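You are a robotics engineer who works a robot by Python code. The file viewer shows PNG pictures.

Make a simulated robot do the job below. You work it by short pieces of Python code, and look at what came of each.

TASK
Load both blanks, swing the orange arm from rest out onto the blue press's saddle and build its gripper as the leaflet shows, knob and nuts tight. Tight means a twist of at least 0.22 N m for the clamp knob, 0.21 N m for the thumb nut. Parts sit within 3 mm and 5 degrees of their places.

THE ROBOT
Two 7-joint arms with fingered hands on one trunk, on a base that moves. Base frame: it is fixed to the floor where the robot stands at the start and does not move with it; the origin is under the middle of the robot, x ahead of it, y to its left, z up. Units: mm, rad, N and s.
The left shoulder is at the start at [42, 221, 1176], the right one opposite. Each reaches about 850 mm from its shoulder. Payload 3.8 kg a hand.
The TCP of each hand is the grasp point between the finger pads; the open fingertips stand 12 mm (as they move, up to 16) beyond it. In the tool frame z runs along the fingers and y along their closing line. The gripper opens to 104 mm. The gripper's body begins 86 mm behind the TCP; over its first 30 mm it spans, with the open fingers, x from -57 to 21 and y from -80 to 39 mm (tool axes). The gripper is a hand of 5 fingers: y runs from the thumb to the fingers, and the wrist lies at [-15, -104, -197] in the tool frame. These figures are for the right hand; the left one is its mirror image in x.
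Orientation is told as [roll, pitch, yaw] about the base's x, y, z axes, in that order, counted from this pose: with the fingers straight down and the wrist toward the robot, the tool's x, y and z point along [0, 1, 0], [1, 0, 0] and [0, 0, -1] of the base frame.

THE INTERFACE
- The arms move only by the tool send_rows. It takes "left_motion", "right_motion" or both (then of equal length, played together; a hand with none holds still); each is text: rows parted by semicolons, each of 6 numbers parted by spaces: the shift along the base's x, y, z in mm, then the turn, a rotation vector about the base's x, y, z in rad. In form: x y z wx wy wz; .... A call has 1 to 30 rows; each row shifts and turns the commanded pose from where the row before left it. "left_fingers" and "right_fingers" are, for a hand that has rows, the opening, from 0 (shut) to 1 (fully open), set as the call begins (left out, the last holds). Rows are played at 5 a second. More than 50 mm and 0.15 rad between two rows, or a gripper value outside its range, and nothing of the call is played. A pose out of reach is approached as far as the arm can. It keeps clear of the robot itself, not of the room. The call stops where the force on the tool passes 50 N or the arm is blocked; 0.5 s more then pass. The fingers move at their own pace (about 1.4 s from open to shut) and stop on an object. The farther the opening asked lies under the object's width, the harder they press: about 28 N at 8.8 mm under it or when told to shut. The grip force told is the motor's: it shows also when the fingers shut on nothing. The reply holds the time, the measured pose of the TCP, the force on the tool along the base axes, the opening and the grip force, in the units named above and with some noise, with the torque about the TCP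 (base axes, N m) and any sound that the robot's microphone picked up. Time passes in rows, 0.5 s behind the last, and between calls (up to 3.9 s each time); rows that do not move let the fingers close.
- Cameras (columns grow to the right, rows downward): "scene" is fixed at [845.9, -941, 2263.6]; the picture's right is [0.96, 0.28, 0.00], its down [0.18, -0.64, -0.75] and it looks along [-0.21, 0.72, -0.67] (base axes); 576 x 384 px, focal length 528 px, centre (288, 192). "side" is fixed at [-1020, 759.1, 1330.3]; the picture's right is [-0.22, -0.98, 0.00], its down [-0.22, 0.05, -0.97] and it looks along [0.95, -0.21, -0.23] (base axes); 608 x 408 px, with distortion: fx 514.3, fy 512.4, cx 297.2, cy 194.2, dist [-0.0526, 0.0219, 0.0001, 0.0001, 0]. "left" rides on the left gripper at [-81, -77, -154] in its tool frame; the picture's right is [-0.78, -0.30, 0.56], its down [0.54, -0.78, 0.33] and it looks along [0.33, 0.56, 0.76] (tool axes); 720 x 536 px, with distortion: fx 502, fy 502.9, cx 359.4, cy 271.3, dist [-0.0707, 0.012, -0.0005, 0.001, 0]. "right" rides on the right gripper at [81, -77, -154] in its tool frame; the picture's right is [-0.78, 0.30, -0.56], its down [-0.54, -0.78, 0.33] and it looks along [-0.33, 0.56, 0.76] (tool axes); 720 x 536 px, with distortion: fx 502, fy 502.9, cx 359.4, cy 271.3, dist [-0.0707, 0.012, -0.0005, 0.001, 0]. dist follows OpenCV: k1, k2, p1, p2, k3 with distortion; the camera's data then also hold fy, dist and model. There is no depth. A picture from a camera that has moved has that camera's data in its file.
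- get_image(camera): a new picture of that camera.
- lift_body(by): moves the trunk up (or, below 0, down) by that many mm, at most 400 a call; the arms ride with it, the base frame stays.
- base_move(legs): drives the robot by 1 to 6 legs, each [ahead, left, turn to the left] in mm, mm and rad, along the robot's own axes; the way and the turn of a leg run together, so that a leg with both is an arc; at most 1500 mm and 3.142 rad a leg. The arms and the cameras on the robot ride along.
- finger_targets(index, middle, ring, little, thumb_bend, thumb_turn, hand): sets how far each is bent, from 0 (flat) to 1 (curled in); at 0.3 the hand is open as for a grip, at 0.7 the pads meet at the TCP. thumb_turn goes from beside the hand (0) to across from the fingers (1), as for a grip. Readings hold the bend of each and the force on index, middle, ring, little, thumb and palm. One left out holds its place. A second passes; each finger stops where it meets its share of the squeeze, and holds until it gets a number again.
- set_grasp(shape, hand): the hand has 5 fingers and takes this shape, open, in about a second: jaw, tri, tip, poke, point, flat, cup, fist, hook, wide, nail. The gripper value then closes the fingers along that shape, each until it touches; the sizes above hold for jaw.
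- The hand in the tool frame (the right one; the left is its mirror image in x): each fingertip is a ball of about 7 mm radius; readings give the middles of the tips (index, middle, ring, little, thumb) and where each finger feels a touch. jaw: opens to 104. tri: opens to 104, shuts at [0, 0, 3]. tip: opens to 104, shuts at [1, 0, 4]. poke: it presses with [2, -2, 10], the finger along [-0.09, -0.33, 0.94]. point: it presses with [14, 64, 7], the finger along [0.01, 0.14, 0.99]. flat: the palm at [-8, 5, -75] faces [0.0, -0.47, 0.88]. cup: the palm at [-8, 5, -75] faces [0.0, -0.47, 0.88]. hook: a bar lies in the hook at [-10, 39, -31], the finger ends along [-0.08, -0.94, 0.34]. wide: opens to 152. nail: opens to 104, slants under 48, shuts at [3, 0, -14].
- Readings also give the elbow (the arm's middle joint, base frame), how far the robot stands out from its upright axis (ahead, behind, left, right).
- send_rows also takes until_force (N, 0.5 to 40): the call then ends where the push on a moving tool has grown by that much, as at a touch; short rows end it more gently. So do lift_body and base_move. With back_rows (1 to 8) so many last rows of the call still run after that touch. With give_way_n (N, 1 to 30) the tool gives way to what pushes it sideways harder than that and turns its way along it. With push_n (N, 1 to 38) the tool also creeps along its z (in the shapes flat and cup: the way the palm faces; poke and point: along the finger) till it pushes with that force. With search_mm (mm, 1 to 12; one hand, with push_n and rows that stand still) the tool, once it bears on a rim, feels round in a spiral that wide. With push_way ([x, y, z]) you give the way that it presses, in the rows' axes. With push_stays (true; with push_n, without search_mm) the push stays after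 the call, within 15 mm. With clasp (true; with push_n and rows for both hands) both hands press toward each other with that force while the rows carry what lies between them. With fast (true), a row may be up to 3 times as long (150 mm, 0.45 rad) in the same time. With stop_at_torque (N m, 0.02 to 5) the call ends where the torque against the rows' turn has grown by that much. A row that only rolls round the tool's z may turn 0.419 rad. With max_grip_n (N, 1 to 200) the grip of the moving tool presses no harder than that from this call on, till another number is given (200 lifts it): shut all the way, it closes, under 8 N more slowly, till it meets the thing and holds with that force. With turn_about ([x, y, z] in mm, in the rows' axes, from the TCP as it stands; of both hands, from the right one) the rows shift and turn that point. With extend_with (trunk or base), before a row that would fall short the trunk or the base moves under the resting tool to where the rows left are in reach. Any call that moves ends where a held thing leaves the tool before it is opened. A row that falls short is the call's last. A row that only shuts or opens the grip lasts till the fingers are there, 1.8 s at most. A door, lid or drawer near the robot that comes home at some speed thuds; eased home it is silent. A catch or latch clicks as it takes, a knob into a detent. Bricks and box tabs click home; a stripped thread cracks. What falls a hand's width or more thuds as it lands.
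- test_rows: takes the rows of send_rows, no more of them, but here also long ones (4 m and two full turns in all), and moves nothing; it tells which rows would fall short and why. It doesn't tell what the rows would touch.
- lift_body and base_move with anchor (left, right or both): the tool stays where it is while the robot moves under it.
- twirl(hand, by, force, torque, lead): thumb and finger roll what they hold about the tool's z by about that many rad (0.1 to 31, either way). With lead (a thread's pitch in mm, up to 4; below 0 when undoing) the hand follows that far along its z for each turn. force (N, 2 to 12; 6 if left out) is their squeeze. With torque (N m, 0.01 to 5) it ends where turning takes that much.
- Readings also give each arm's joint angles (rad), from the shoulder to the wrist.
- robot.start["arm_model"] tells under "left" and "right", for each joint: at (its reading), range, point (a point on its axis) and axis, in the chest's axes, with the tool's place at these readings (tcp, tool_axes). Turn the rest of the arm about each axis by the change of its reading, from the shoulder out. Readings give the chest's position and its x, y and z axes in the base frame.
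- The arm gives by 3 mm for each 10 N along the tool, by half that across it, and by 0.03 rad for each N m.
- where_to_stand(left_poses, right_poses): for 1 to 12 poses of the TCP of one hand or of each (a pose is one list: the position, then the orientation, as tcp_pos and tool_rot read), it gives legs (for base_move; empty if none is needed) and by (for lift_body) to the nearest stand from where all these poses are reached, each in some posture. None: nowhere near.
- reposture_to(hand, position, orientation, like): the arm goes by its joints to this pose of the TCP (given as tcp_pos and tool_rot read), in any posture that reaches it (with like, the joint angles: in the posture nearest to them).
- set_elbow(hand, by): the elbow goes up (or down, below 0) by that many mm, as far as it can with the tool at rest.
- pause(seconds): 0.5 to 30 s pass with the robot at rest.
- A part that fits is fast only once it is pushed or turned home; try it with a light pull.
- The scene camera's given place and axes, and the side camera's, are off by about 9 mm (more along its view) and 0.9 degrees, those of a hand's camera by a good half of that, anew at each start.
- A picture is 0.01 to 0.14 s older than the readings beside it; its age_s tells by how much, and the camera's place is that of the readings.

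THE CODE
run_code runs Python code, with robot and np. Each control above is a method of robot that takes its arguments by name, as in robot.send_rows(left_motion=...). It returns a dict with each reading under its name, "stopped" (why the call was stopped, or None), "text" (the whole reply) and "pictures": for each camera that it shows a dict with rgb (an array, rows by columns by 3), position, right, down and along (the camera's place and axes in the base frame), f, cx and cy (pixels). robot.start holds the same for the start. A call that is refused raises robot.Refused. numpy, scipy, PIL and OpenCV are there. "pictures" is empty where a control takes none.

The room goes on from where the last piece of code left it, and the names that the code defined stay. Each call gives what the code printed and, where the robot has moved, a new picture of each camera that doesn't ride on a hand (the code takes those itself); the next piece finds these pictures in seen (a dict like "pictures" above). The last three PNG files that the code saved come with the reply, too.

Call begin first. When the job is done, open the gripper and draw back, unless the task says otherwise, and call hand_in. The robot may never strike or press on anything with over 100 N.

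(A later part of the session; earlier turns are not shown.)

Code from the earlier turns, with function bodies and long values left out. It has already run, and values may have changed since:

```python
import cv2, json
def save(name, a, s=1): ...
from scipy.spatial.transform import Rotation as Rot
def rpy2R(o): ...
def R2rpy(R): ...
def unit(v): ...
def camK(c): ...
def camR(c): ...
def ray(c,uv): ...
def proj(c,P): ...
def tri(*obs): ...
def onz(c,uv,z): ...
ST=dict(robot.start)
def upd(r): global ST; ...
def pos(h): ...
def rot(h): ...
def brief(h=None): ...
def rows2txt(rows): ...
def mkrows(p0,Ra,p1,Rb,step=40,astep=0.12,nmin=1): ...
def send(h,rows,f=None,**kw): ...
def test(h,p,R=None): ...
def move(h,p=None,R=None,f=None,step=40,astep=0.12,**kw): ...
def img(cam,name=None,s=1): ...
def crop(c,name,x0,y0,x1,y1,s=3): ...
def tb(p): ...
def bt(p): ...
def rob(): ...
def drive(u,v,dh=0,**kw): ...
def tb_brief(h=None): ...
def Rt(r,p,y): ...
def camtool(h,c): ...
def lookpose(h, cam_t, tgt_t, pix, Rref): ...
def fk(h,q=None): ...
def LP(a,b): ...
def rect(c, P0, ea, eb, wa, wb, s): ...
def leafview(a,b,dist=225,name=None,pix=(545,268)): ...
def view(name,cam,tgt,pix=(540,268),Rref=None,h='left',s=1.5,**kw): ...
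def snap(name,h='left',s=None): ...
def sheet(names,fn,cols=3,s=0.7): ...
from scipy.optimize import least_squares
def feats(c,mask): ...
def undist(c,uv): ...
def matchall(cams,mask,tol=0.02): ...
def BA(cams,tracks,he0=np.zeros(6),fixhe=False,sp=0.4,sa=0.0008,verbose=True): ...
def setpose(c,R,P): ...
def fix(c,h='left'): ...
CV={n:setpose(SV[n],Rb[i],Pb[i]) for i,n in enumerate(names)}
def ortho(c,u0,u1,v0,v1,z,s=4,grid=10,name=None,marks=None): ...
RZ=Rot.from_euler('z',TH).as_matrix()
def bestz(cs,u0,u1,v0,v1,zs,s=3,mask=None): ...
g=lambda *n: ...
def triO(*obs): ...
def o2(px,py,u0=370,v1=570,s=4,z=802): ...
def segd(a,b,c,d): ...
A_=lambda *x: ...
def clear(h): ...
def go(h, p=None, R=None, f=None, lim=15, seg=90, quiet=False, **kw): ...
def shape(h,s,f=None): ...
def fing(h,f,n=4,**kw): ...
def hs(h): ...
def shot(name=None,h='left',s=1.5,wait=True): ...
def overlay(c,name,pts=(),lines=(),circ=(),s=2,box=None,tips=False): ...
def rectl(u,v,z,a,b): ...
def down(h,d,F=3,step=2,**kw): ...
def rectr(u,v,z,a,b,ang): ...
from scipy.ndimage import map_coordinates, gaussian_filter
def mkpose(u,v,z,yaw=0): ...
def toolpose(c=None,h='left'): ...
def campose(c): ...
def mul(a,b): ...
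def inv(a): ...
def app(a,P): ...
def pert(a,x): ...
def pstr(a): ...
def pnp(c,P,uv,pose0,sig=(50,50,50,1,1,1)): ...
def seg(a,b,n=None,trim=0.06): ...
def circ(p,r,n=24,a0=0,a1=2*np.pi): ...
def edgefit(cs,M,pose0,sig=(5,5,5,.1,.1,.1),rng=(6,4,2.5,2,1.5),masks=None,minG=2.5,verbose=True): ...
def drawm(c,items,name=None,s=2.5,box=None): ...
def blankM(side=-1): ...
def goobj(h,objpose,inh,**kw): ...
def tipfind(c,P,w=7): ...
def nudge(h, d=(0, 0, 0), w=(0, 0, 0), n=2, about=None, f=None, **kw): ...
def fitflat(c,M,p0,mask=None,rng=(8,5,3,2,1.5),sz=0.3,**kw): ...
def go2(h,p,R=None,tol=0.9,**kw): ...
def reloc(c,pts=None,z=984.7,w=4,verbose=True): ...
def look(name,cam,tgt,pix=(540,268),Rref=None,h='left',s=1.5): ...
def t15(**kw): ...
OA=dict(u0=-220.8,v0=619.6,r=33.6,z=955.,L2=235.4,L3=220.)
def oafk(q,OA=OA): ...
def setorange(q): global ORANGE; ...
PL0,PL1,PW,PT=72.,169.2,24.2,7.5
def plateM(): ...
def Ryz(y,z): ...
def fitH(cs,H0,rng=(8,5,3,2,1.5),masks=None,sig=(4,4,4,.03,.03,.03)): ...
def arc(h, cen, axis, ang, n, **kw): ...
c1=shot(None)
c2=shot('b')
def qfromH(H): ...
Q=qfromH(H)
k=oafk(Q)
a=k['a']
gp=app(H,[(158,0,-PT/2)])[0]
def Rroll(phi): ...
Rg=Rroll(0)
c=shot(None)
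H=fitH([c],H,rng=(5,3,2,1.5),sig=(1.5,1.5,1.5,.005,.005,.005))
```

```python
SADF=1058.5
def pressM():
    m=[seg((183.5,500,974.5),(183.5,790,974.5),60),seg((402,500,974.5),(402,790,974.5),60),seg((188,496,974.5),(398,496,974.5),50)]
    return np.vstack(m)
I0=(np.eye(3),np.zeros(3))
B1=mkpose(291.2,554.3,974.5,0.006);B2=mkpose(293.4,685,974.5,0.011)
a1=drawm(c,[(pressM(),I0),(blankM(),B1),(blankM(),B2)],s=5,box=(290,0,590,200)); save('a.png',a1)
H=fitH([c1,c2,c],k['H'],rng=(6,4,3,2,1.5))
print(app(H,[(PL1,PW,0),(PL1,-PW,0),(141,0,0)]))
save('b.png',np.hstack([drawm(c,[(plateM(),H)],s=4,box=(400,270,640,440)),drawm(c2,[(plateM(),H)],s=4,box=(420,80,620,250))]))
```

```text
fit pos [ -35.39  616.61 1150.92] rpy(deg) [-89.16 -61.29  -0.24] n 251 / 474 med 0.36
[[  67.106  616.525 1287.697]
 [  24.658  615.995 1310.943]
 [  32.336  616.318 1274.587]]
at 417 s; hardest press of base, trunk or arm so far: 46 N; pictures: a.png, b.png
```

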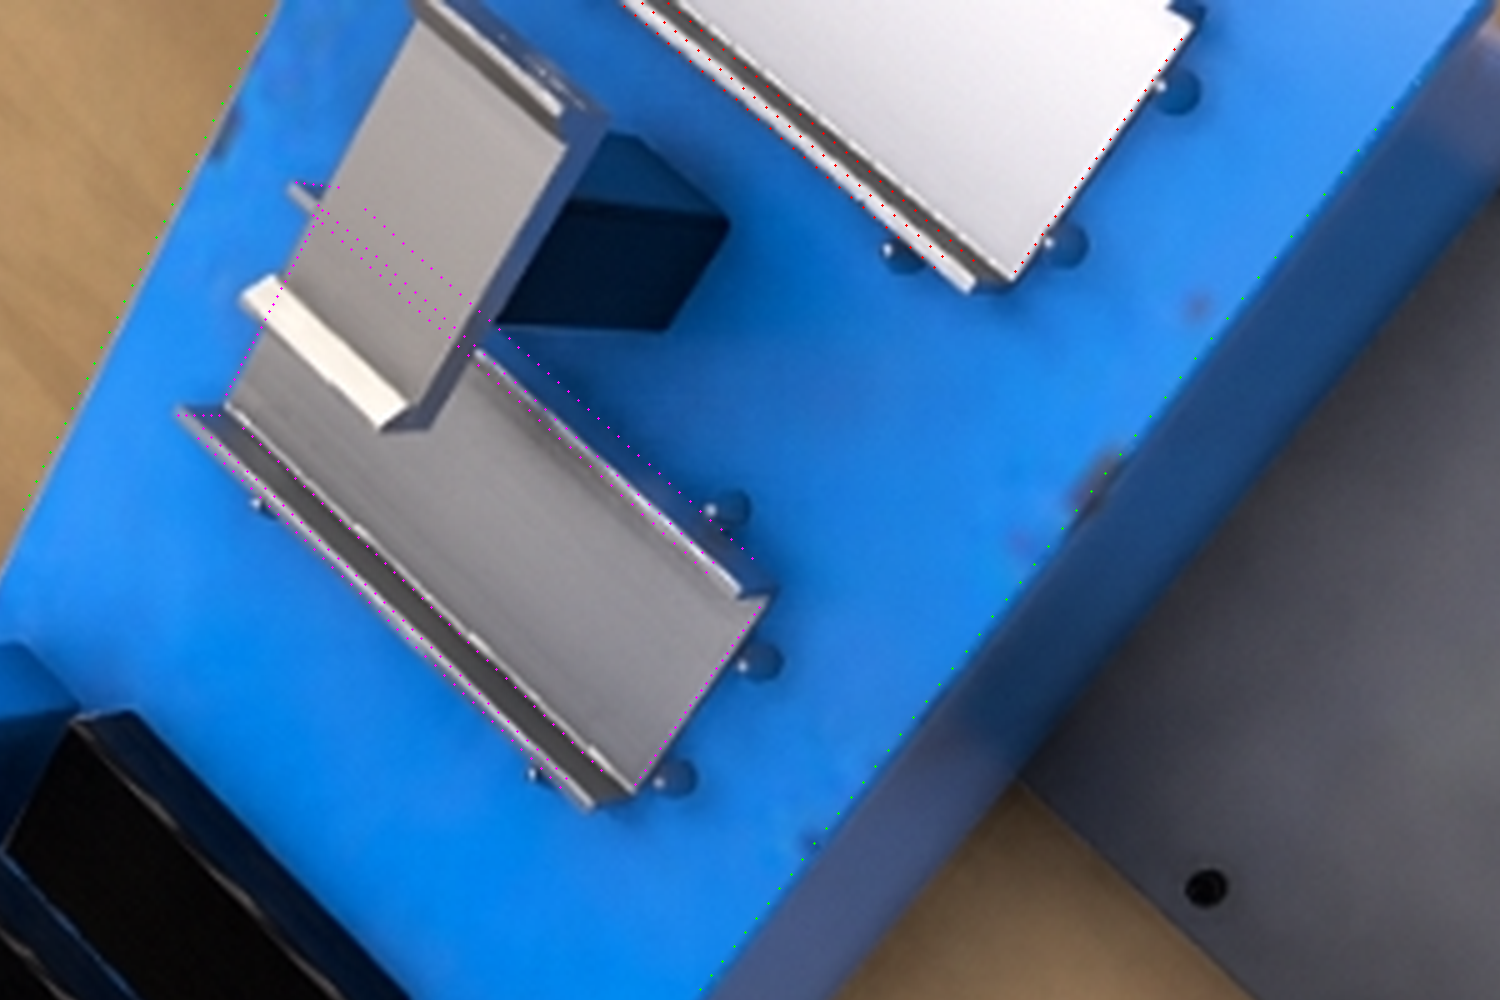

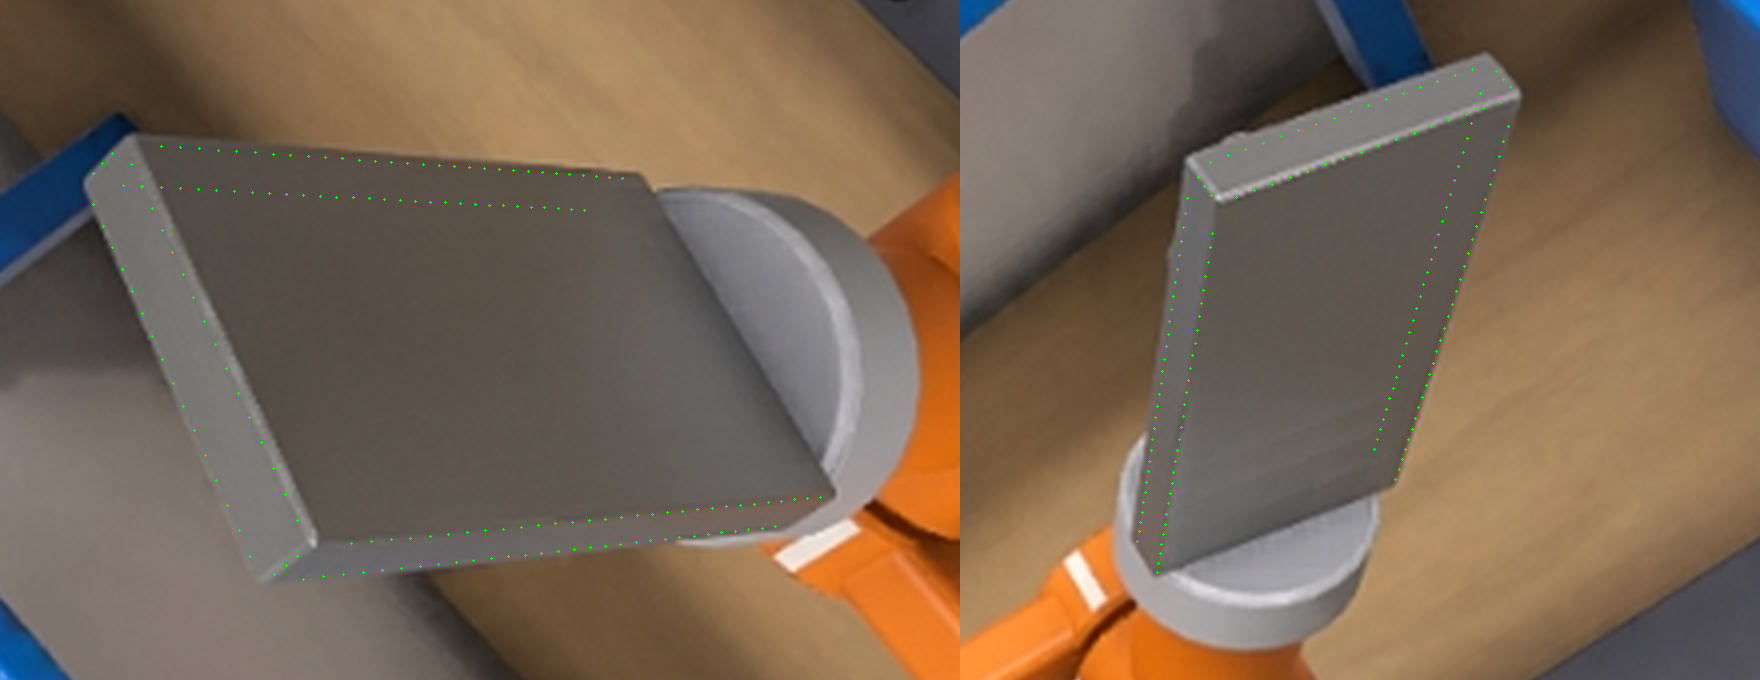

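```python
PW,PT,PL1=24.9,8.0,169.5
H=fitH([c1,c2,c],H,rng=(4,3,2,1.5))
print(app(H,[(PL1,PW,0),(PL1,-PW,0),(141,0,0)]))
# ball centres are 3.3 mm beyond the TCP
bc=app(H,[(154,0,-PT/2)])[0]; gp=bc-tb(Rg[:,2])*3.3
go2('left',gp+a*28,Rg,step=10)
r=move('left',bt(gp),step=4,until_force=3); hs('left')
fing('left',0.33,6,max_grip_n=25); hs('left'); print(ST['left_fingertips'],ST.get('left_touch'))
c=shot('a')
```

```text
fit pos [ -35.62  617.07 1150.12] rpy(deg) [-88.97 -61.1    0.04] n 302 / 474 med 0.30
[[  68.082  617.584 1286.484]
 [  24.489  616.661 1310.544]
 [  32.514  617.114 1273.562]]
left at [  55.5  612.5 1311.1] clear (117, 'wrist-orange4') q [1.904, 0.578, -1.599, 1.48, 1.684, -1.398, -0.876]
left p [  38.3  610.6 1288.1] F [0.4 1.4 0.5] M [-0.02  0.02 -0.01] w 75.0 g 0.0 ff [0.0, 0.0, 0.0, 0.0, 0.0, 0.0] stop None
left p [  40.6  612.1 1287.1] F [ 1.2 -0.3 -0.3] M [-0.02 -0.06 -0.02] w 41.1 g 21.0 ff [17.6, 0.0, 0.0, 0.0, 15.0, 0.0] stop None
[[-0.1, 27.8, 4.4], [8.4, -1.4, -59.1], [25.1, -4.2, -64.7], [37.3, -6.6, -70.3], [0.1, -30.5, 3.5]] [[0.0, 24.9, 3.7], None, None, None, [-0.2, -25.2, 3.0]]
at 424 s; hardest press of base, trunk or arm so far: 46 N; pictures: scene, side, a.png
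```

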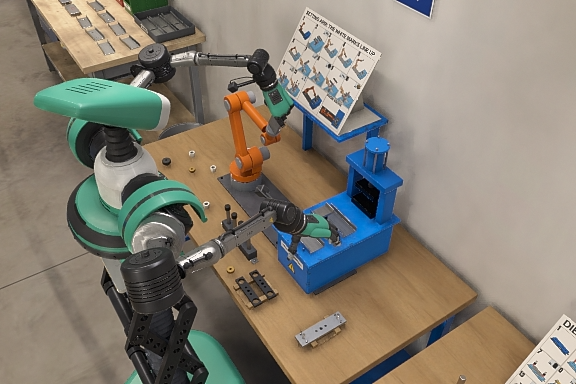

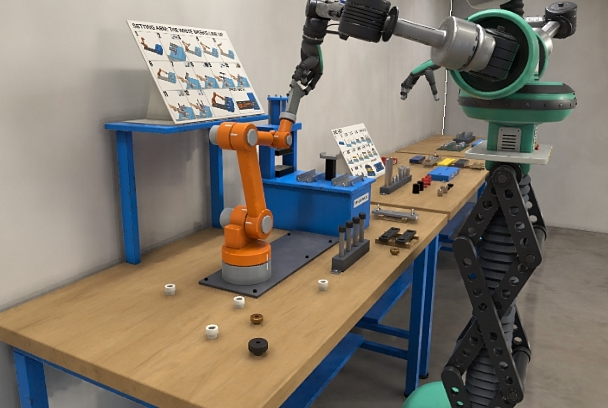

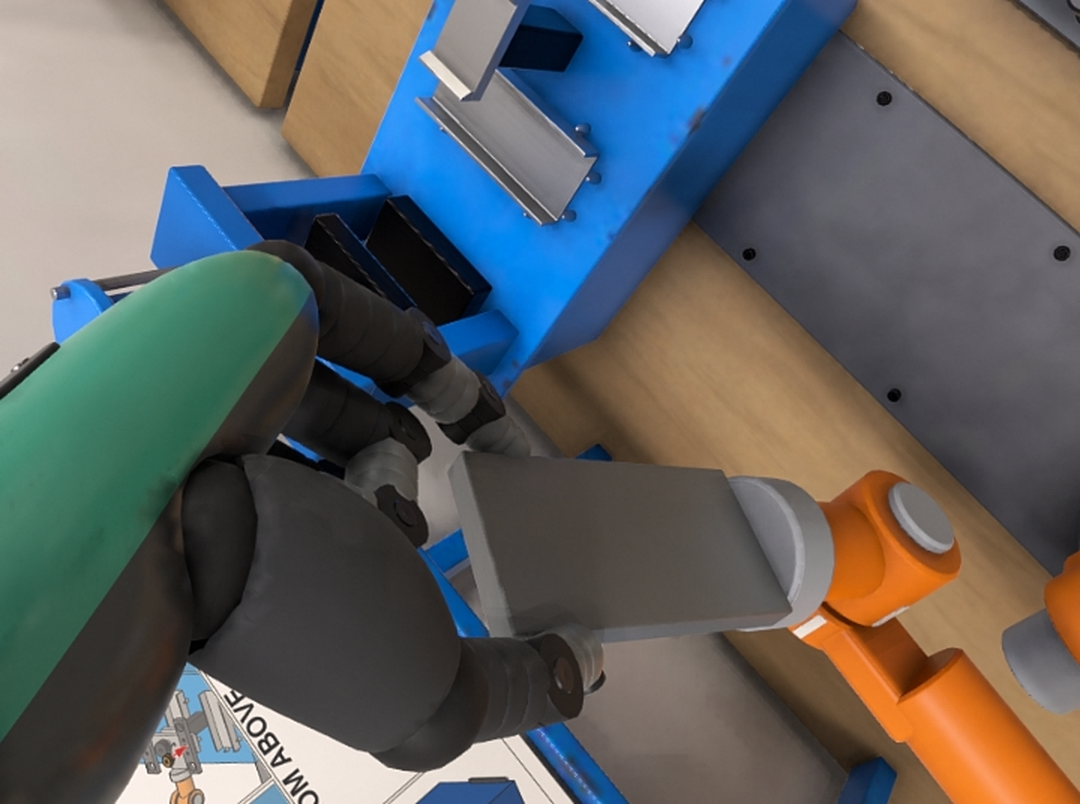

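```python
ax0=app(H,[(154,0,2.0)])[0]
def rollpose(phi):
    R=Rroll(phi); b=ax0+Rot.from_rotvec(a*phi).as_matrix()@(bc-ax0); return bt(b)-R[:,2]*3.3,R
def path(h,poses,**kw):
    rows=[np.r_[p1-p0,Rot.from_matrix(R1@R0_.T).as_rotvec()] for (p0,R0_),(p1,R1) in zip(poses[:-1],poses[1:])]
    r=send(h,rows,**kw); hs(h); return r
def rollH(phi):
    Rr=Rot.from_rotvec(a*phi).as_matrix(); return Rr@H[0],ax0+Rr@(H[1]-ax0)
r=path('left',[rollpose(p) for p in np.radians(np.linspace(0,20,9))],until_force=12)
print(ST['left_fingertips'],ST['left_joint angles'])
c=shot(None)
drawm(c,[(plateM(),rollH(np.radians(20)))],'a.png',s=3,box=(250,230,680,480));
```

```text
left p [  43.4  612.  1286.8] F [ 0.8 -0.1 -0.1] M [-0.12 -0.08 -0.33] w 40.2 g 18.2 ff [18.7, 0.0, 0.0, 0.0, 16.6, 0.0] stop None
[[-2.2, 28.5, 4.4], [8.4, -1.4, -59.1], [24.0, -3.4, -65.7], [37.3, -6.6, -70.3], [0.4, -31.6, 3.3]] [1.908, 0.614, -1.674, 1.604, 1.487, -1.335, -0.464]
at 427 s; hardest press of base, trunk or arm so far: 46 N; pictures: scene, side, a.png
```

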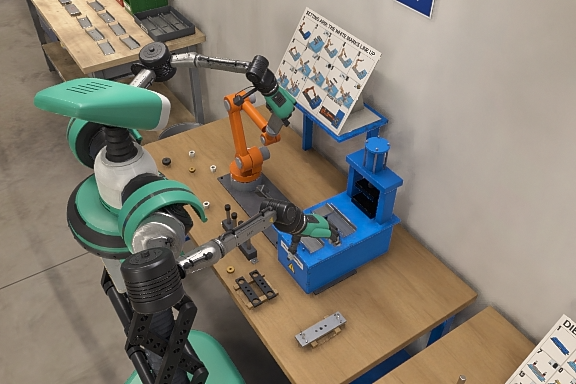

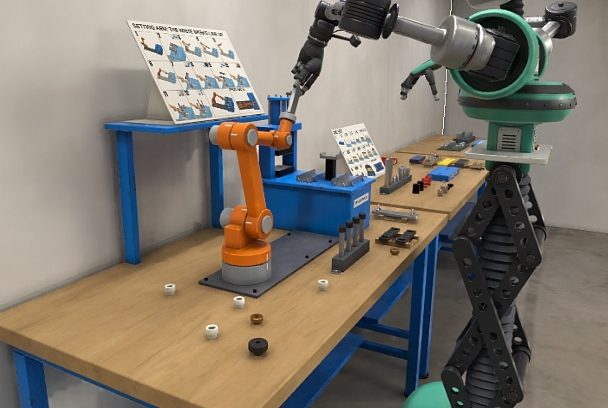

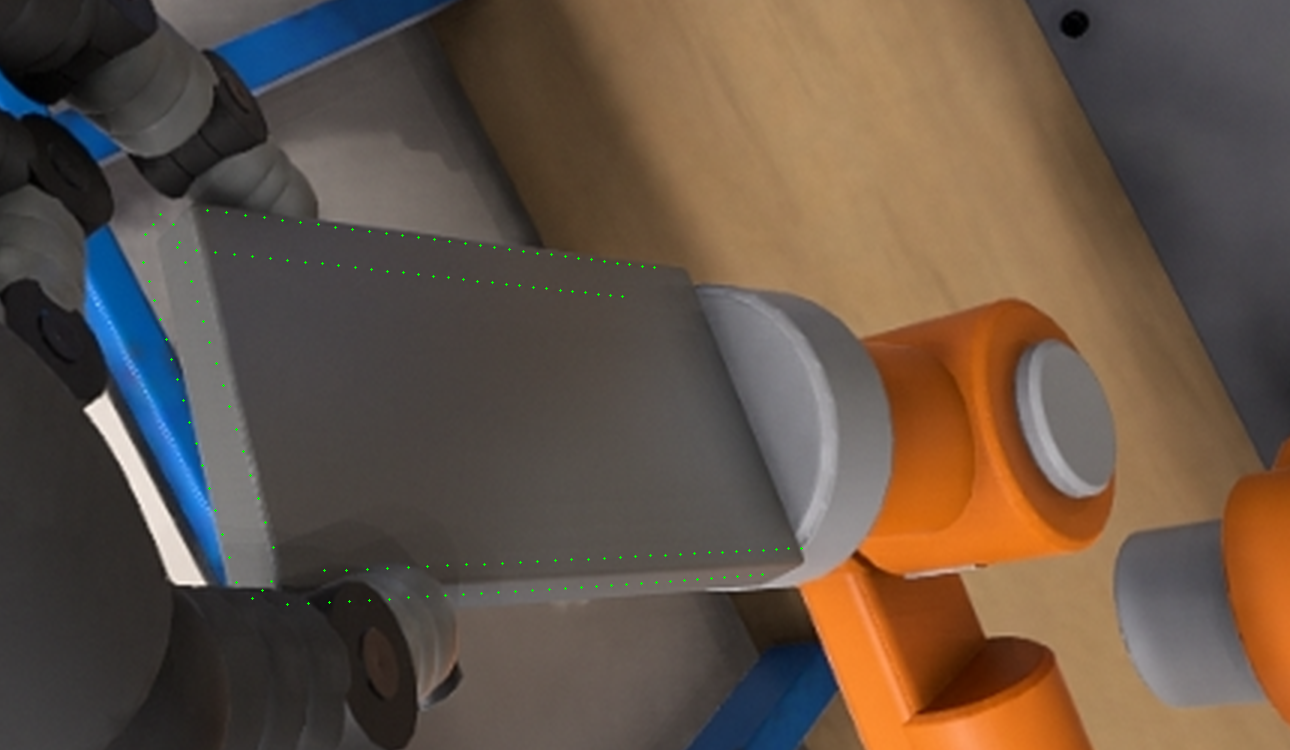

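```python
def boxM(lo,hi,cam_obj,dens=2.0,skip=()):
    # visible edges of a box, cam_obj = camera position in the object's frame
    lo=np.array(lo,float);hi=np.array(hi,float); m=[]
    vis=lambda ax,s:(cam_obj[ax]>hi[ax]+2) if s else (cam_obj[ax]<lo[ax]-2)
    for d in range(3):
        i,j=[x for x in range(3) if x!=d]
        for si in (0,1):
            for sj in (0,1):
                if (i,si) in skip or (j,sj) in skip: continue
                if vis(i,si) or vis(j,sj):
                    p=np.zeros(3); p[i]=(lo,hi)[si][i]; p[j]=(lo,hi)[sj][j]; q=p.copy(); p[d]=lo[d]; q[d]=hi[d]
                    L=hi[d]-lo[d]; m.append(seg(p,q,max(3,int(L/dens)),min(0.3,1.5/L)))
    return np.vstack(m)
def plateV(c,H): return boxM((PL0,-PW,-PT),(PL1,PW,0),app(inv(H),[tb(c['position'])])[0],skip=((0,0),))
def fingmask(c,extra=8):
    # mask out the hand: colour-free, from fingertip readings plus the fixed palm
    m=np.full((536,720),255,np.uint8)
    cv2.fillPoly(m,[np.array([[0,215],[160,150],[210,155],[305,205],[290,300],[290,370],[312,425],[310,480],[250,522],[125,445],[90,536],[0,536]])],0)
    tips=c.get('tips',ST['left_fingertips'])
    for t,root,r in ((tips[0],(285,235),24),(tips[4],(300,470),32)):
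        x,y=proj(c,c['tcp']+c['R']@np.array(t))[0]; cv2.line(m,(int(x),int(y)),root,0,2*(r)); 
    return m
def fitH1(c,H0,sig=(1.5,1.5,1.5,.1,.1,.1),rng=(7,5,3,2,1.5),mask=True):
    M=plateV(c,H0).copy(); cen=np.array([130,0,0.]); M[:,:3]-=cen
    P=edgefit(c,M,mul(H0,(np.eye(3),cen)),sig=sig,rng=rng,masks=[fingmask(c)] if mask else None,verbose=False)
    Hn=mul(P,(np.eye(3),-cen)); print('H W',Hn[1].round(1),'stud',app(Hn,[(141,0,0)])[0].round(1),'q',np.degrees(qfromH(Hn)).round(1),'elev %.1f'%np.degrees(np.arcsin(Hn[0][2,0]))); return Hn
Hc=fitH1(c,rollH(np.radians(14)))
for p0,p1 in ((20,50),(50,80)):
    r=path('left',[rollpose(p) for p in np.radians(np.linspace(p0,p1,13))],until_force=12)
    print(ST['left_fingertips'],ST['left_joint angles'])
    c=shot(None); Hc=fitH1(c,rollH(np.radians(p1-7)))
    if r['stopped']: break
drawm(c,[(plateV(c,Hc),Hc)],'a.png',s=3,box=(250,230,680,480));
```

```text
H W [ -36.   614.4 1150.3] stud [  32.3  614.7 1273.7] q [  -1.6  106.3 -114.3   69.1  -73.3] elev 61.0
left p [  44.6  615.5 1285.5] F [1.9 1.3 0.2] M [-0.12  0.   -0.3 ] w 40.3 g 19.5 ff [20.2, 0.1, 0.0, 0.0, 17.8, 0.0] stop None
[[-1.2, 27.7, 3.9], [8.4, -1.4, -59.1], [24.0, -3.4, -65.7], [37.3, -6.6, -70.3], [-1.6, -30.0, 2.7]] [1.967, 0.539, -1.756, 1.587, 1.356, -1.396, 0.154]
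H W [ -34.   617.8 1150. ] stud [  34.3  616.5 1273.3] q [  -0.5  105.8 -114.    69.3  -44.4] elev 61.0
left p [  46.2  617.6 1287.4] F [4.8 1.3 0. ] M [0.05 0.   0.1 ] w 27.5 g 1.0 ff [1.2, 0.0, 0.0, 0.0, 4.2, 0.0] stop None
[[-0.4, 18.8, 4.1], [7.8, -4.7, -54.1], [25.2, -5.7, -60.5], [36.2, -6.8, -67.5], [-4.7, -22.7, 3.7]] [1.974, 0.524, -1.768, 1.599, 1.248, -1.477, 0.766]
H W [ -38.5  628.9 1151.5] stud [  32.3  615.3 1272.7] q [   2.9  107.  -114.5   67.2  -19.4] elev 59.3
at 434 s; hardest press of base, trunk or arm so far: 46 N; pictures: scene, side, a.png
```

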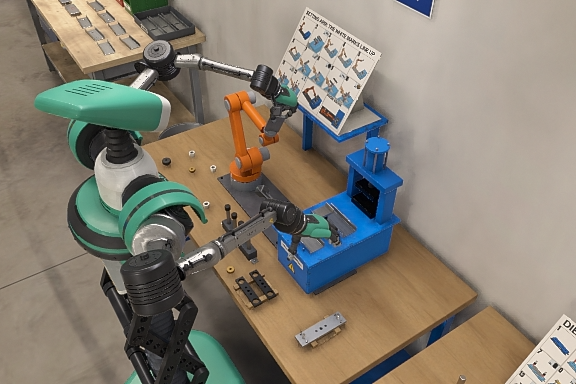

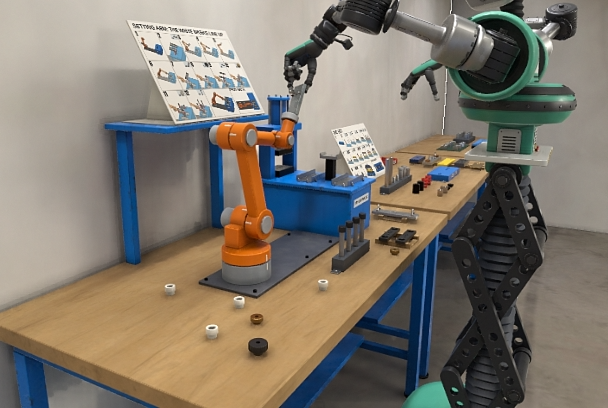

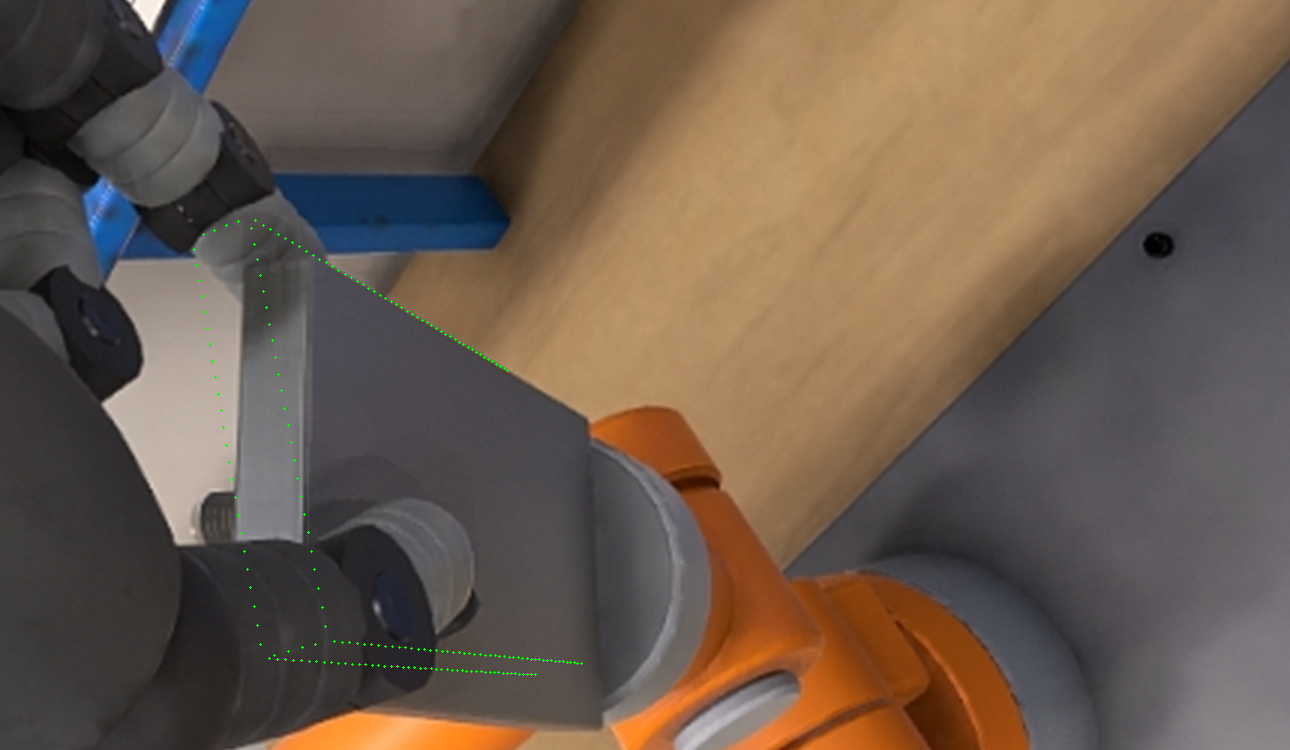

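```python
fing('left',0.7,5); hs('left')
go('left',tb(pos('left'))+a*55,step=15)
c1=shot(None); c1['tips']=ST['left_fingertips']
go('left',[0,560,1390],Rt(0,0.1,0.0),step=25)
c2=shot(None); c2['tips']=ST['left_fingertips']
OA['e']=2.0
def Hq(q,dp=np.zeros(3)):
    k=oafk(q); return k['H'][0],k['H'][1]-k['H'][0][:,2]*OA['e']+dp
def edgescore(c,M,H,mask):
    g=cv2.GaussianBlur(c['rgb'].astype('f4'),(0,0),1.2); gx=cv2.Sobel(g,cv2.CV_32F,1,0); gy=cv2.Sobel(g,cv2.CV_32F,0,1)
    c['_g']=(gx,gy)
def score(c,M,H):
    if '_g' not in c: edgescore(c,M,H,None); c['_m']=fingmask(c)
    gx,gy=c['_g']; P=app(H,M[:,:3]); p=proj(c,bt(P)); t=proj(c,bt(P+0.1*M[:,3:]@H[0].T))-p; t/=np.linalg.norm(t,axis=1,keepdims=True)
    ok=(p[:,0]>1)&(p[:,1]>1)&(p[:,0]<718)&(p[:,1]<534); p=p[ok];t=t[ok]; i=np.round(p).astype(int); ok=c['_m'][i[:,1],i[:,0]]>0
    d=np.linalg.norm(-gx[i[:,1],i[:,0]]*t[:,1:2]+gy[i[:,1],i[:,0]]*t[:,0:1],axis=1)[ok]; return np.sqrt(d).mean() if len(d) else 0
def fitQ(cs,q0,sig=(0.3,0.3,0.3,3,10),rng=(6,4,3,2,1.5)):
    sig=np.radians(sig); x=np.zeros(8); q0=np.array(q0,float)
    G=[gaussian_filter(c['rgb'].astype('f4'),(0.6,0.6,0)) for c in cs]; masks=[fingmask(c) for c in cs]
    Hx=lambda x:Hq(q0+x[:5],x[5:])
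    for R_ in rng:
        po=Hx(x); obs=[]
        for c,g_,mk in zip(cs,G,masks):
            M=plateV(c,po); P=app(po,M[:,:3]); p=proj(c,bt(P)); t=proj(c,bt(P+0.1*M[:,3:]@po[0].T))-p; t/=np.linalg.norm(t,axis=1,keepdims=True); n=np.c_[-t[:,1],t[:,0]]
            s=np.arange(-R_-0.5,R_+0.51,0.25); Qq=p[:,None,:]+n[:,None,:]*s[None,:,None]
            I=np.stack([sum(map_coordinates(g_[...,ch],[Qq[...,1]+d*t[:,1:2],Qq[...,0]+d*t[:,0:1]],order=1,mode='nearest') for d in(-1,0,1))/3 for ch in range(3)],-1)
            D=np.linalg.norm(I[:,4:]-I[:,:-4],axis=-1)/1.73; ss=s[2:-2]; W=D*np.exp(-0.5*(ss/R_)**2); loc=np.zeros_like(D,bool); loc[:,1:-1]=(D[:,1:-1]>=D[:,:-2])&(D[:,1:-1]>=D[:,2:])
            j=np.argmax(W*loc,1); ii=np.arange(len(j)); ok=loc[ii,j]&(D[ii,j]>2.5)&(p[:,0]>3)&(p[:,1]>3)&(p[:,0]<716)&(p[:,1]<532)
            ok&=mk[np.clip(p[:,1].astype(int),0,535),np.clip(p[:,0].astype(int),0,719)]>0
            obs.append((c,M[ok,:3],(p+n*ss[j][:,None])[ok],n[ok]))
        def f(x):
            po=Hx(x); r=np.concatenate([((proj(c,bt(app(po,P)))-q)*n).sum(1) for c,P,q,n in obs if len(P)])/0.7
            return np.r_[0.5*np.sign(r)*np.sqrt(np.log1p(r*r)),x[:5]/sig,x[5:]/0.7]
        x=least_squares(f,x,x_scale=[.01]*5+[1]*3).x
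    H=Hx(x); print('q',np.degrees(q0+x[:5]).round(2),'dp',x[5:].round(1),'stud',app(H,[(141,0,0)])[0].round(1),'elev %.2f'%np.degrees(np.arcsin(H[0][2,0])),'n',sum(len(o[1]) for o in obs))
    return q0+x[:5],H
best=max((sum(score(c,plateV(c,Hq(q)),Hq(q)) for c in (c1,c2)),tuple(q)) for q in [np.radians([0,105.8,-114.2,w,r]) for w in np.arange(64,73,1.) for r in np.arange(-60,0,3.)])
Q,H=fitQ([c1,c2],best[1])
save('a.png',np.hstack([drawm(c,[(plateV(c,H),H)],s=2.2,box=(300,60,720,500)) for c in (c1,c2)]))
```

```text
left p [  45.6  618.7 1286.8] F [-0.8  0.1  0.5] M [-0.03  0.   -0.02] w 74.9 g 0.0 ff [0.1, 0.0, 0.0, 0.1, 0.0, 0.1] stop None
left at [  71.6  618.6 1335.4] err 0.3 0.002 clear (144, 'wrist-orange4') elb [-145.  334. 1490.] q [2.018, 0.426, -1.703, 1.478, 1.302, -1.552, 0.709]
left at [   0.7  558.8 1387.5] err 2.9 0.006 clear (211, 'wrist-orange4') elb [-246.  272. 1477.] q [2.053, 0.833, -1.532, 1.702, 1.534, -1.569, 0.866]
q [  -0.5   105.43 -114.16   73.92  -32.86] dp [ 0.6 -0.7 -0.1] stud [  28.3  615.6 1275.8] elev 65.19 n 181
at 441 s; hardest press of base, trunk or arm so far: 46 N; pictures: scene, side, a.png
```

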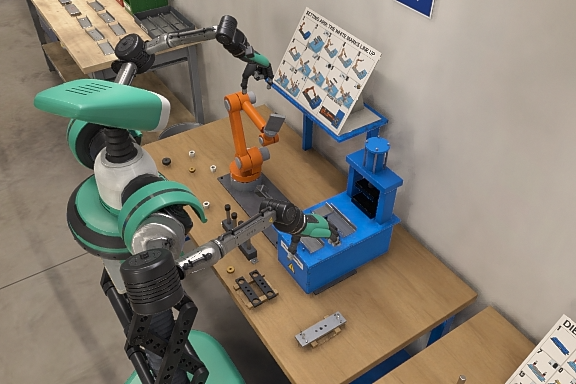

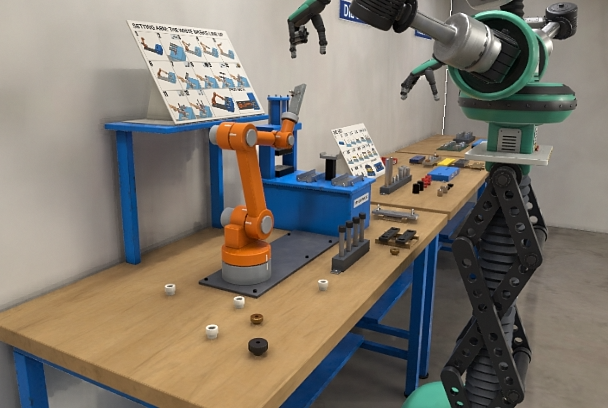

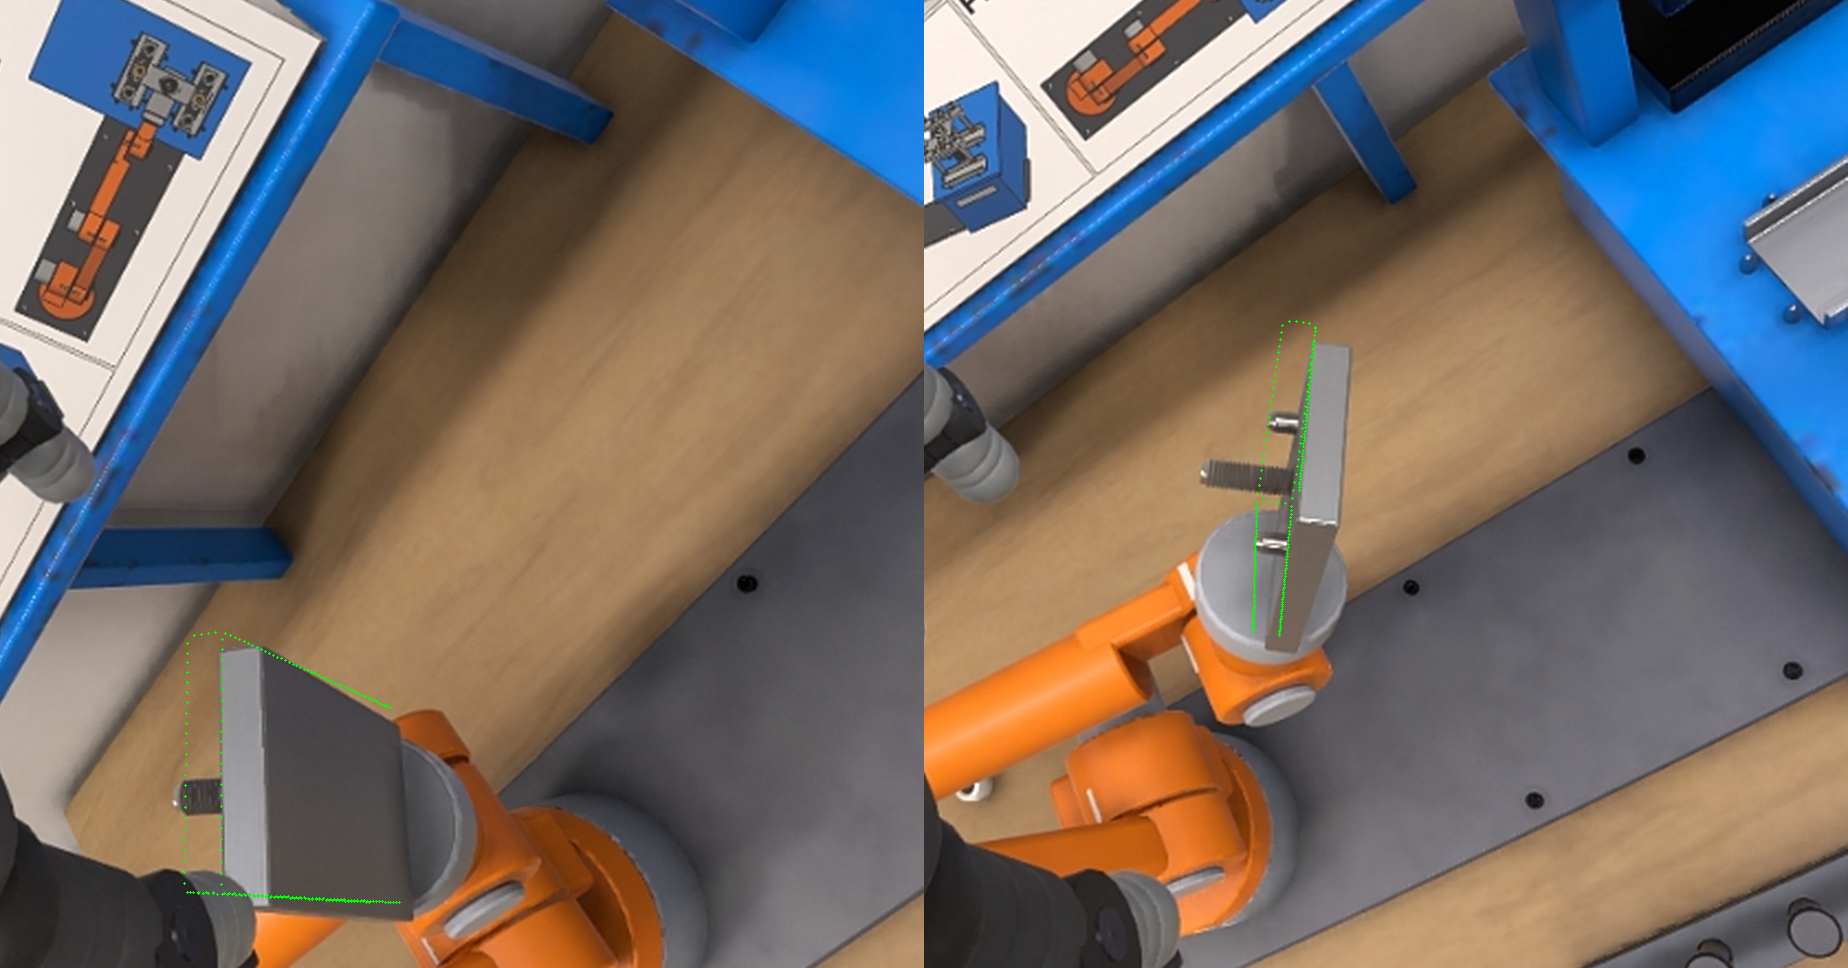

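```python
def fitQpts(obs,q0,sig=(2,0.4,0.4,10,20)):
    sig=np.radians(sig); q0=np.array(q0)
    f=lambda x:np.r_[np.concatenate([(proj(c,bt(app(Hq(q0+x),[P])))[0]-uv) for c,P,uv in obs]),x/sig]
    r=least_squares(f,np.zeros(5)); print(np.degrees(q0+r.x).round(2),r.fun[:-5].round(1)); return q0+r.x
cv_=lambda x,y,dx=0:np.array([(x-dx+.5)/2.2-.5+300,(y+.5)/2.2-.5+60])
FT,FB,NT,NB=(PL1,PW,0),(PL1,PW,-PT),(PL1,-PW,0),(PL1,-PW,-PT)
Q=fitQpts([(c1,FT,cv_(222,652)),(c1,FB,cv_(261,648)),(c1,NB,cv_(268,905)),(c2,FT,cv_(1319,345,924)),(c2,FB,cv_(1351,348,924)),(c2,NT,cv_(1300,521,924)),(c2,NB,cv_(1338,524,924))],Q)
Q,H=fitQ([c1,c2],Q,rng=(3,2,1.5))
save('a.png',np.hstack([drawm(c,[(plateV(c,H),H)],s=2.5,box=(330,180,580,490)) for c in (c1,c2)]))
```

```text
[  -2.39  105.65 -114.35   71.48  -29.09] [ 1.9 -0.5  0.8 -0.9  2.   3.8 -1.7 -3.  -1.3 -2.9 -0.4 -0.1 -1.5  0.5]
q [  -2.41  105.9  -114.02   70.35  -27.61] dp [-0.   0.   0.5] stud [  32.5  608.  1274.7] elev 62.23 n 289
at 441 s; hardest press of base, trunk or arm so far: 46 N; pictures: a.png
```

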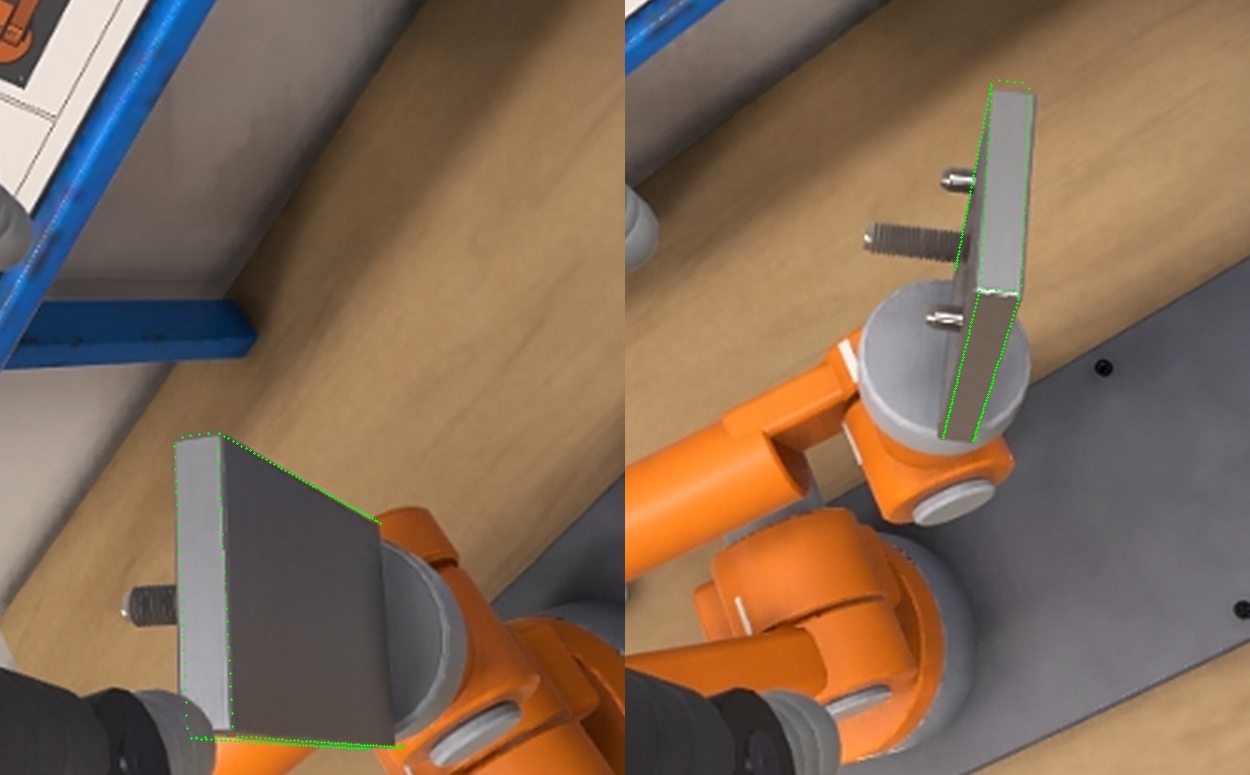

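```python
def grippose(q,zdir=(-0.3,0.3,-0.87),x=154,dp=np.zeros(3)):
    Hh=Hq(q,dp); R=Ryz(Hh[0][:,1],zdir); return bt(app(Hh,[(x,0,-PT/2)])[0])-R[:,2]*3.3,R
def qpath(q0,q1,n,**kw): return [grippose(q0+(q1-q0)*t,**kw) for t in np.linspace(0,1,n+1)]
def takeplate(q,back=30,f=0.33,**kw):
    p,R=grippose(q,**kw); zt=tb(R[:,2])
    go('left',tb(p)-zt*(back+30),R,step=20,quiet=True)
    go2('left',tb(p)-zt*back,R,step=10)
    r=move('left',p,R,step=5,until_force=3)
    assert not r['stopped'],r['stopped']
    if np.linalg.norm(pos('left')-p)>1.0: move('left',p,R)
    fing('left',f,6,max_grip_n=28); hs('left'); print(ST['left_fingertips'],ST.get('left_touch'))
setorange(Q)
takeplate(Q)
q1=Q.copy(); q1[0]=np.radians(0.25)
r=path('left',qpath(Q,q1,3))
q2=q1.copy(); q2[4]=np.radians(4)
r=path('left',qpath(q1,q2,5)); print(ST['left_fingertips'])
c0=shot(None,wait=False); c0['tips']=ST['left_fingertips']
fing('left',0.7,5); hs('left')
go('left',tb(pos('left'))+a*55,step=15)
c1=shot(None); c1['tips']=ST['left_fingertips']
go('left',[-20,580,1390],Rt(0,0.1,0.0),step=25)
c2=shot(None); c2['tips']=ST['left_fingertips']
q=Q.copy(); q[0]=0; q[4]=0
Q,H=fitQ([c1,c2],q,sig=(1,.3,.3,3,10))
save('a.png',np.hstack([drawm(c,[(plateV(c,H),H)],s=2.5,box=(330,130,640,490)) for c in (c1,c2)]))
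```

```text
left at [  55.4  604.8 1313.7] clear (118, 'wrist-orange4') q [1.981, 0.531, -1.689, 1.576, 1.365, -1.466, 0.368]
left p [  46.9  601.5 1283.7] F [ 6.1 -4.5 -1.9] M [-0.14 -0.02 -0.19] w 46.5 g 0.1 ff [7.2, 0.0, 0.0, 0.1, 0.0, 0.0] stop stopped in row 5 (left hand): the held thing left the tool; the commanded pose is now the measured one
[[-0.6, 34.4, 5.2], [8.9, -4.2, -47.4], [24.6, -6.7, -54.6], [35.9, -7.7, -61.3], [1.0, -27.0, 3.3]] [[5.0, 34.6, 3.6], None, None, None, None]
left p [  49.5  610.7 1284.1] F [ 9.2 -5.  -6.2] M [-0.08 -0.08 -0.19] w 34.1 g 0.1 ff [14.3, 0.0, 0.0, 0.0, 2.1, 0.0] stop None
left p [  53.4  618.9 1282.9] F [12.6  2.2 -5.2] M [-0.16  0.   -0.29] w 33.0 g 0.1 ff [13.8, 0.1, 0.0, 0.0, 0.1, 0.0] stop None
[[0.0, 24.7, 4.0], [8.2, -4.3, -47.1], [24.6, -6.7, -54.6], [35.9, -7.7, -61.3], [0.1, -26.4, 3.0]]
left p [  49.5  616.8 1284.7] F [ 0.6 -0.2 -0.6] M [ 0.01 -0.   -0.02] w 73.6 g 0.0 ff [0.0, 0.1, 0.0, 0.0, 0.1, 0.1] stop None
left at [  69.9  618.2 1334.5] err 6.0 0.020 clear (137, 'wrist-orange4') elb [-155.  331. 1480.] q [1.983, 0.456, -1.667, 1.543, 1.204, -1.606, 1.0]
left at [ -19.6  579.7 1389.5] err 0.7 0.005 clear (205, 'wrist-orange4') elb [-250.  276. 1469.] q [2.018, 0.834, -1.513, 1.63, 1.501, -1.557, 0.792]
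q [   0.15  106.25 -114.61   70.35   -2.2 ] dp [-1.1  0.  -0.7] stud [  30.9  620.2 1271.8] elev 61.98 n 307
at 460 s; hardest press of base, trunk or arm so far: 46 N; pictures: scene, side, a.png
```

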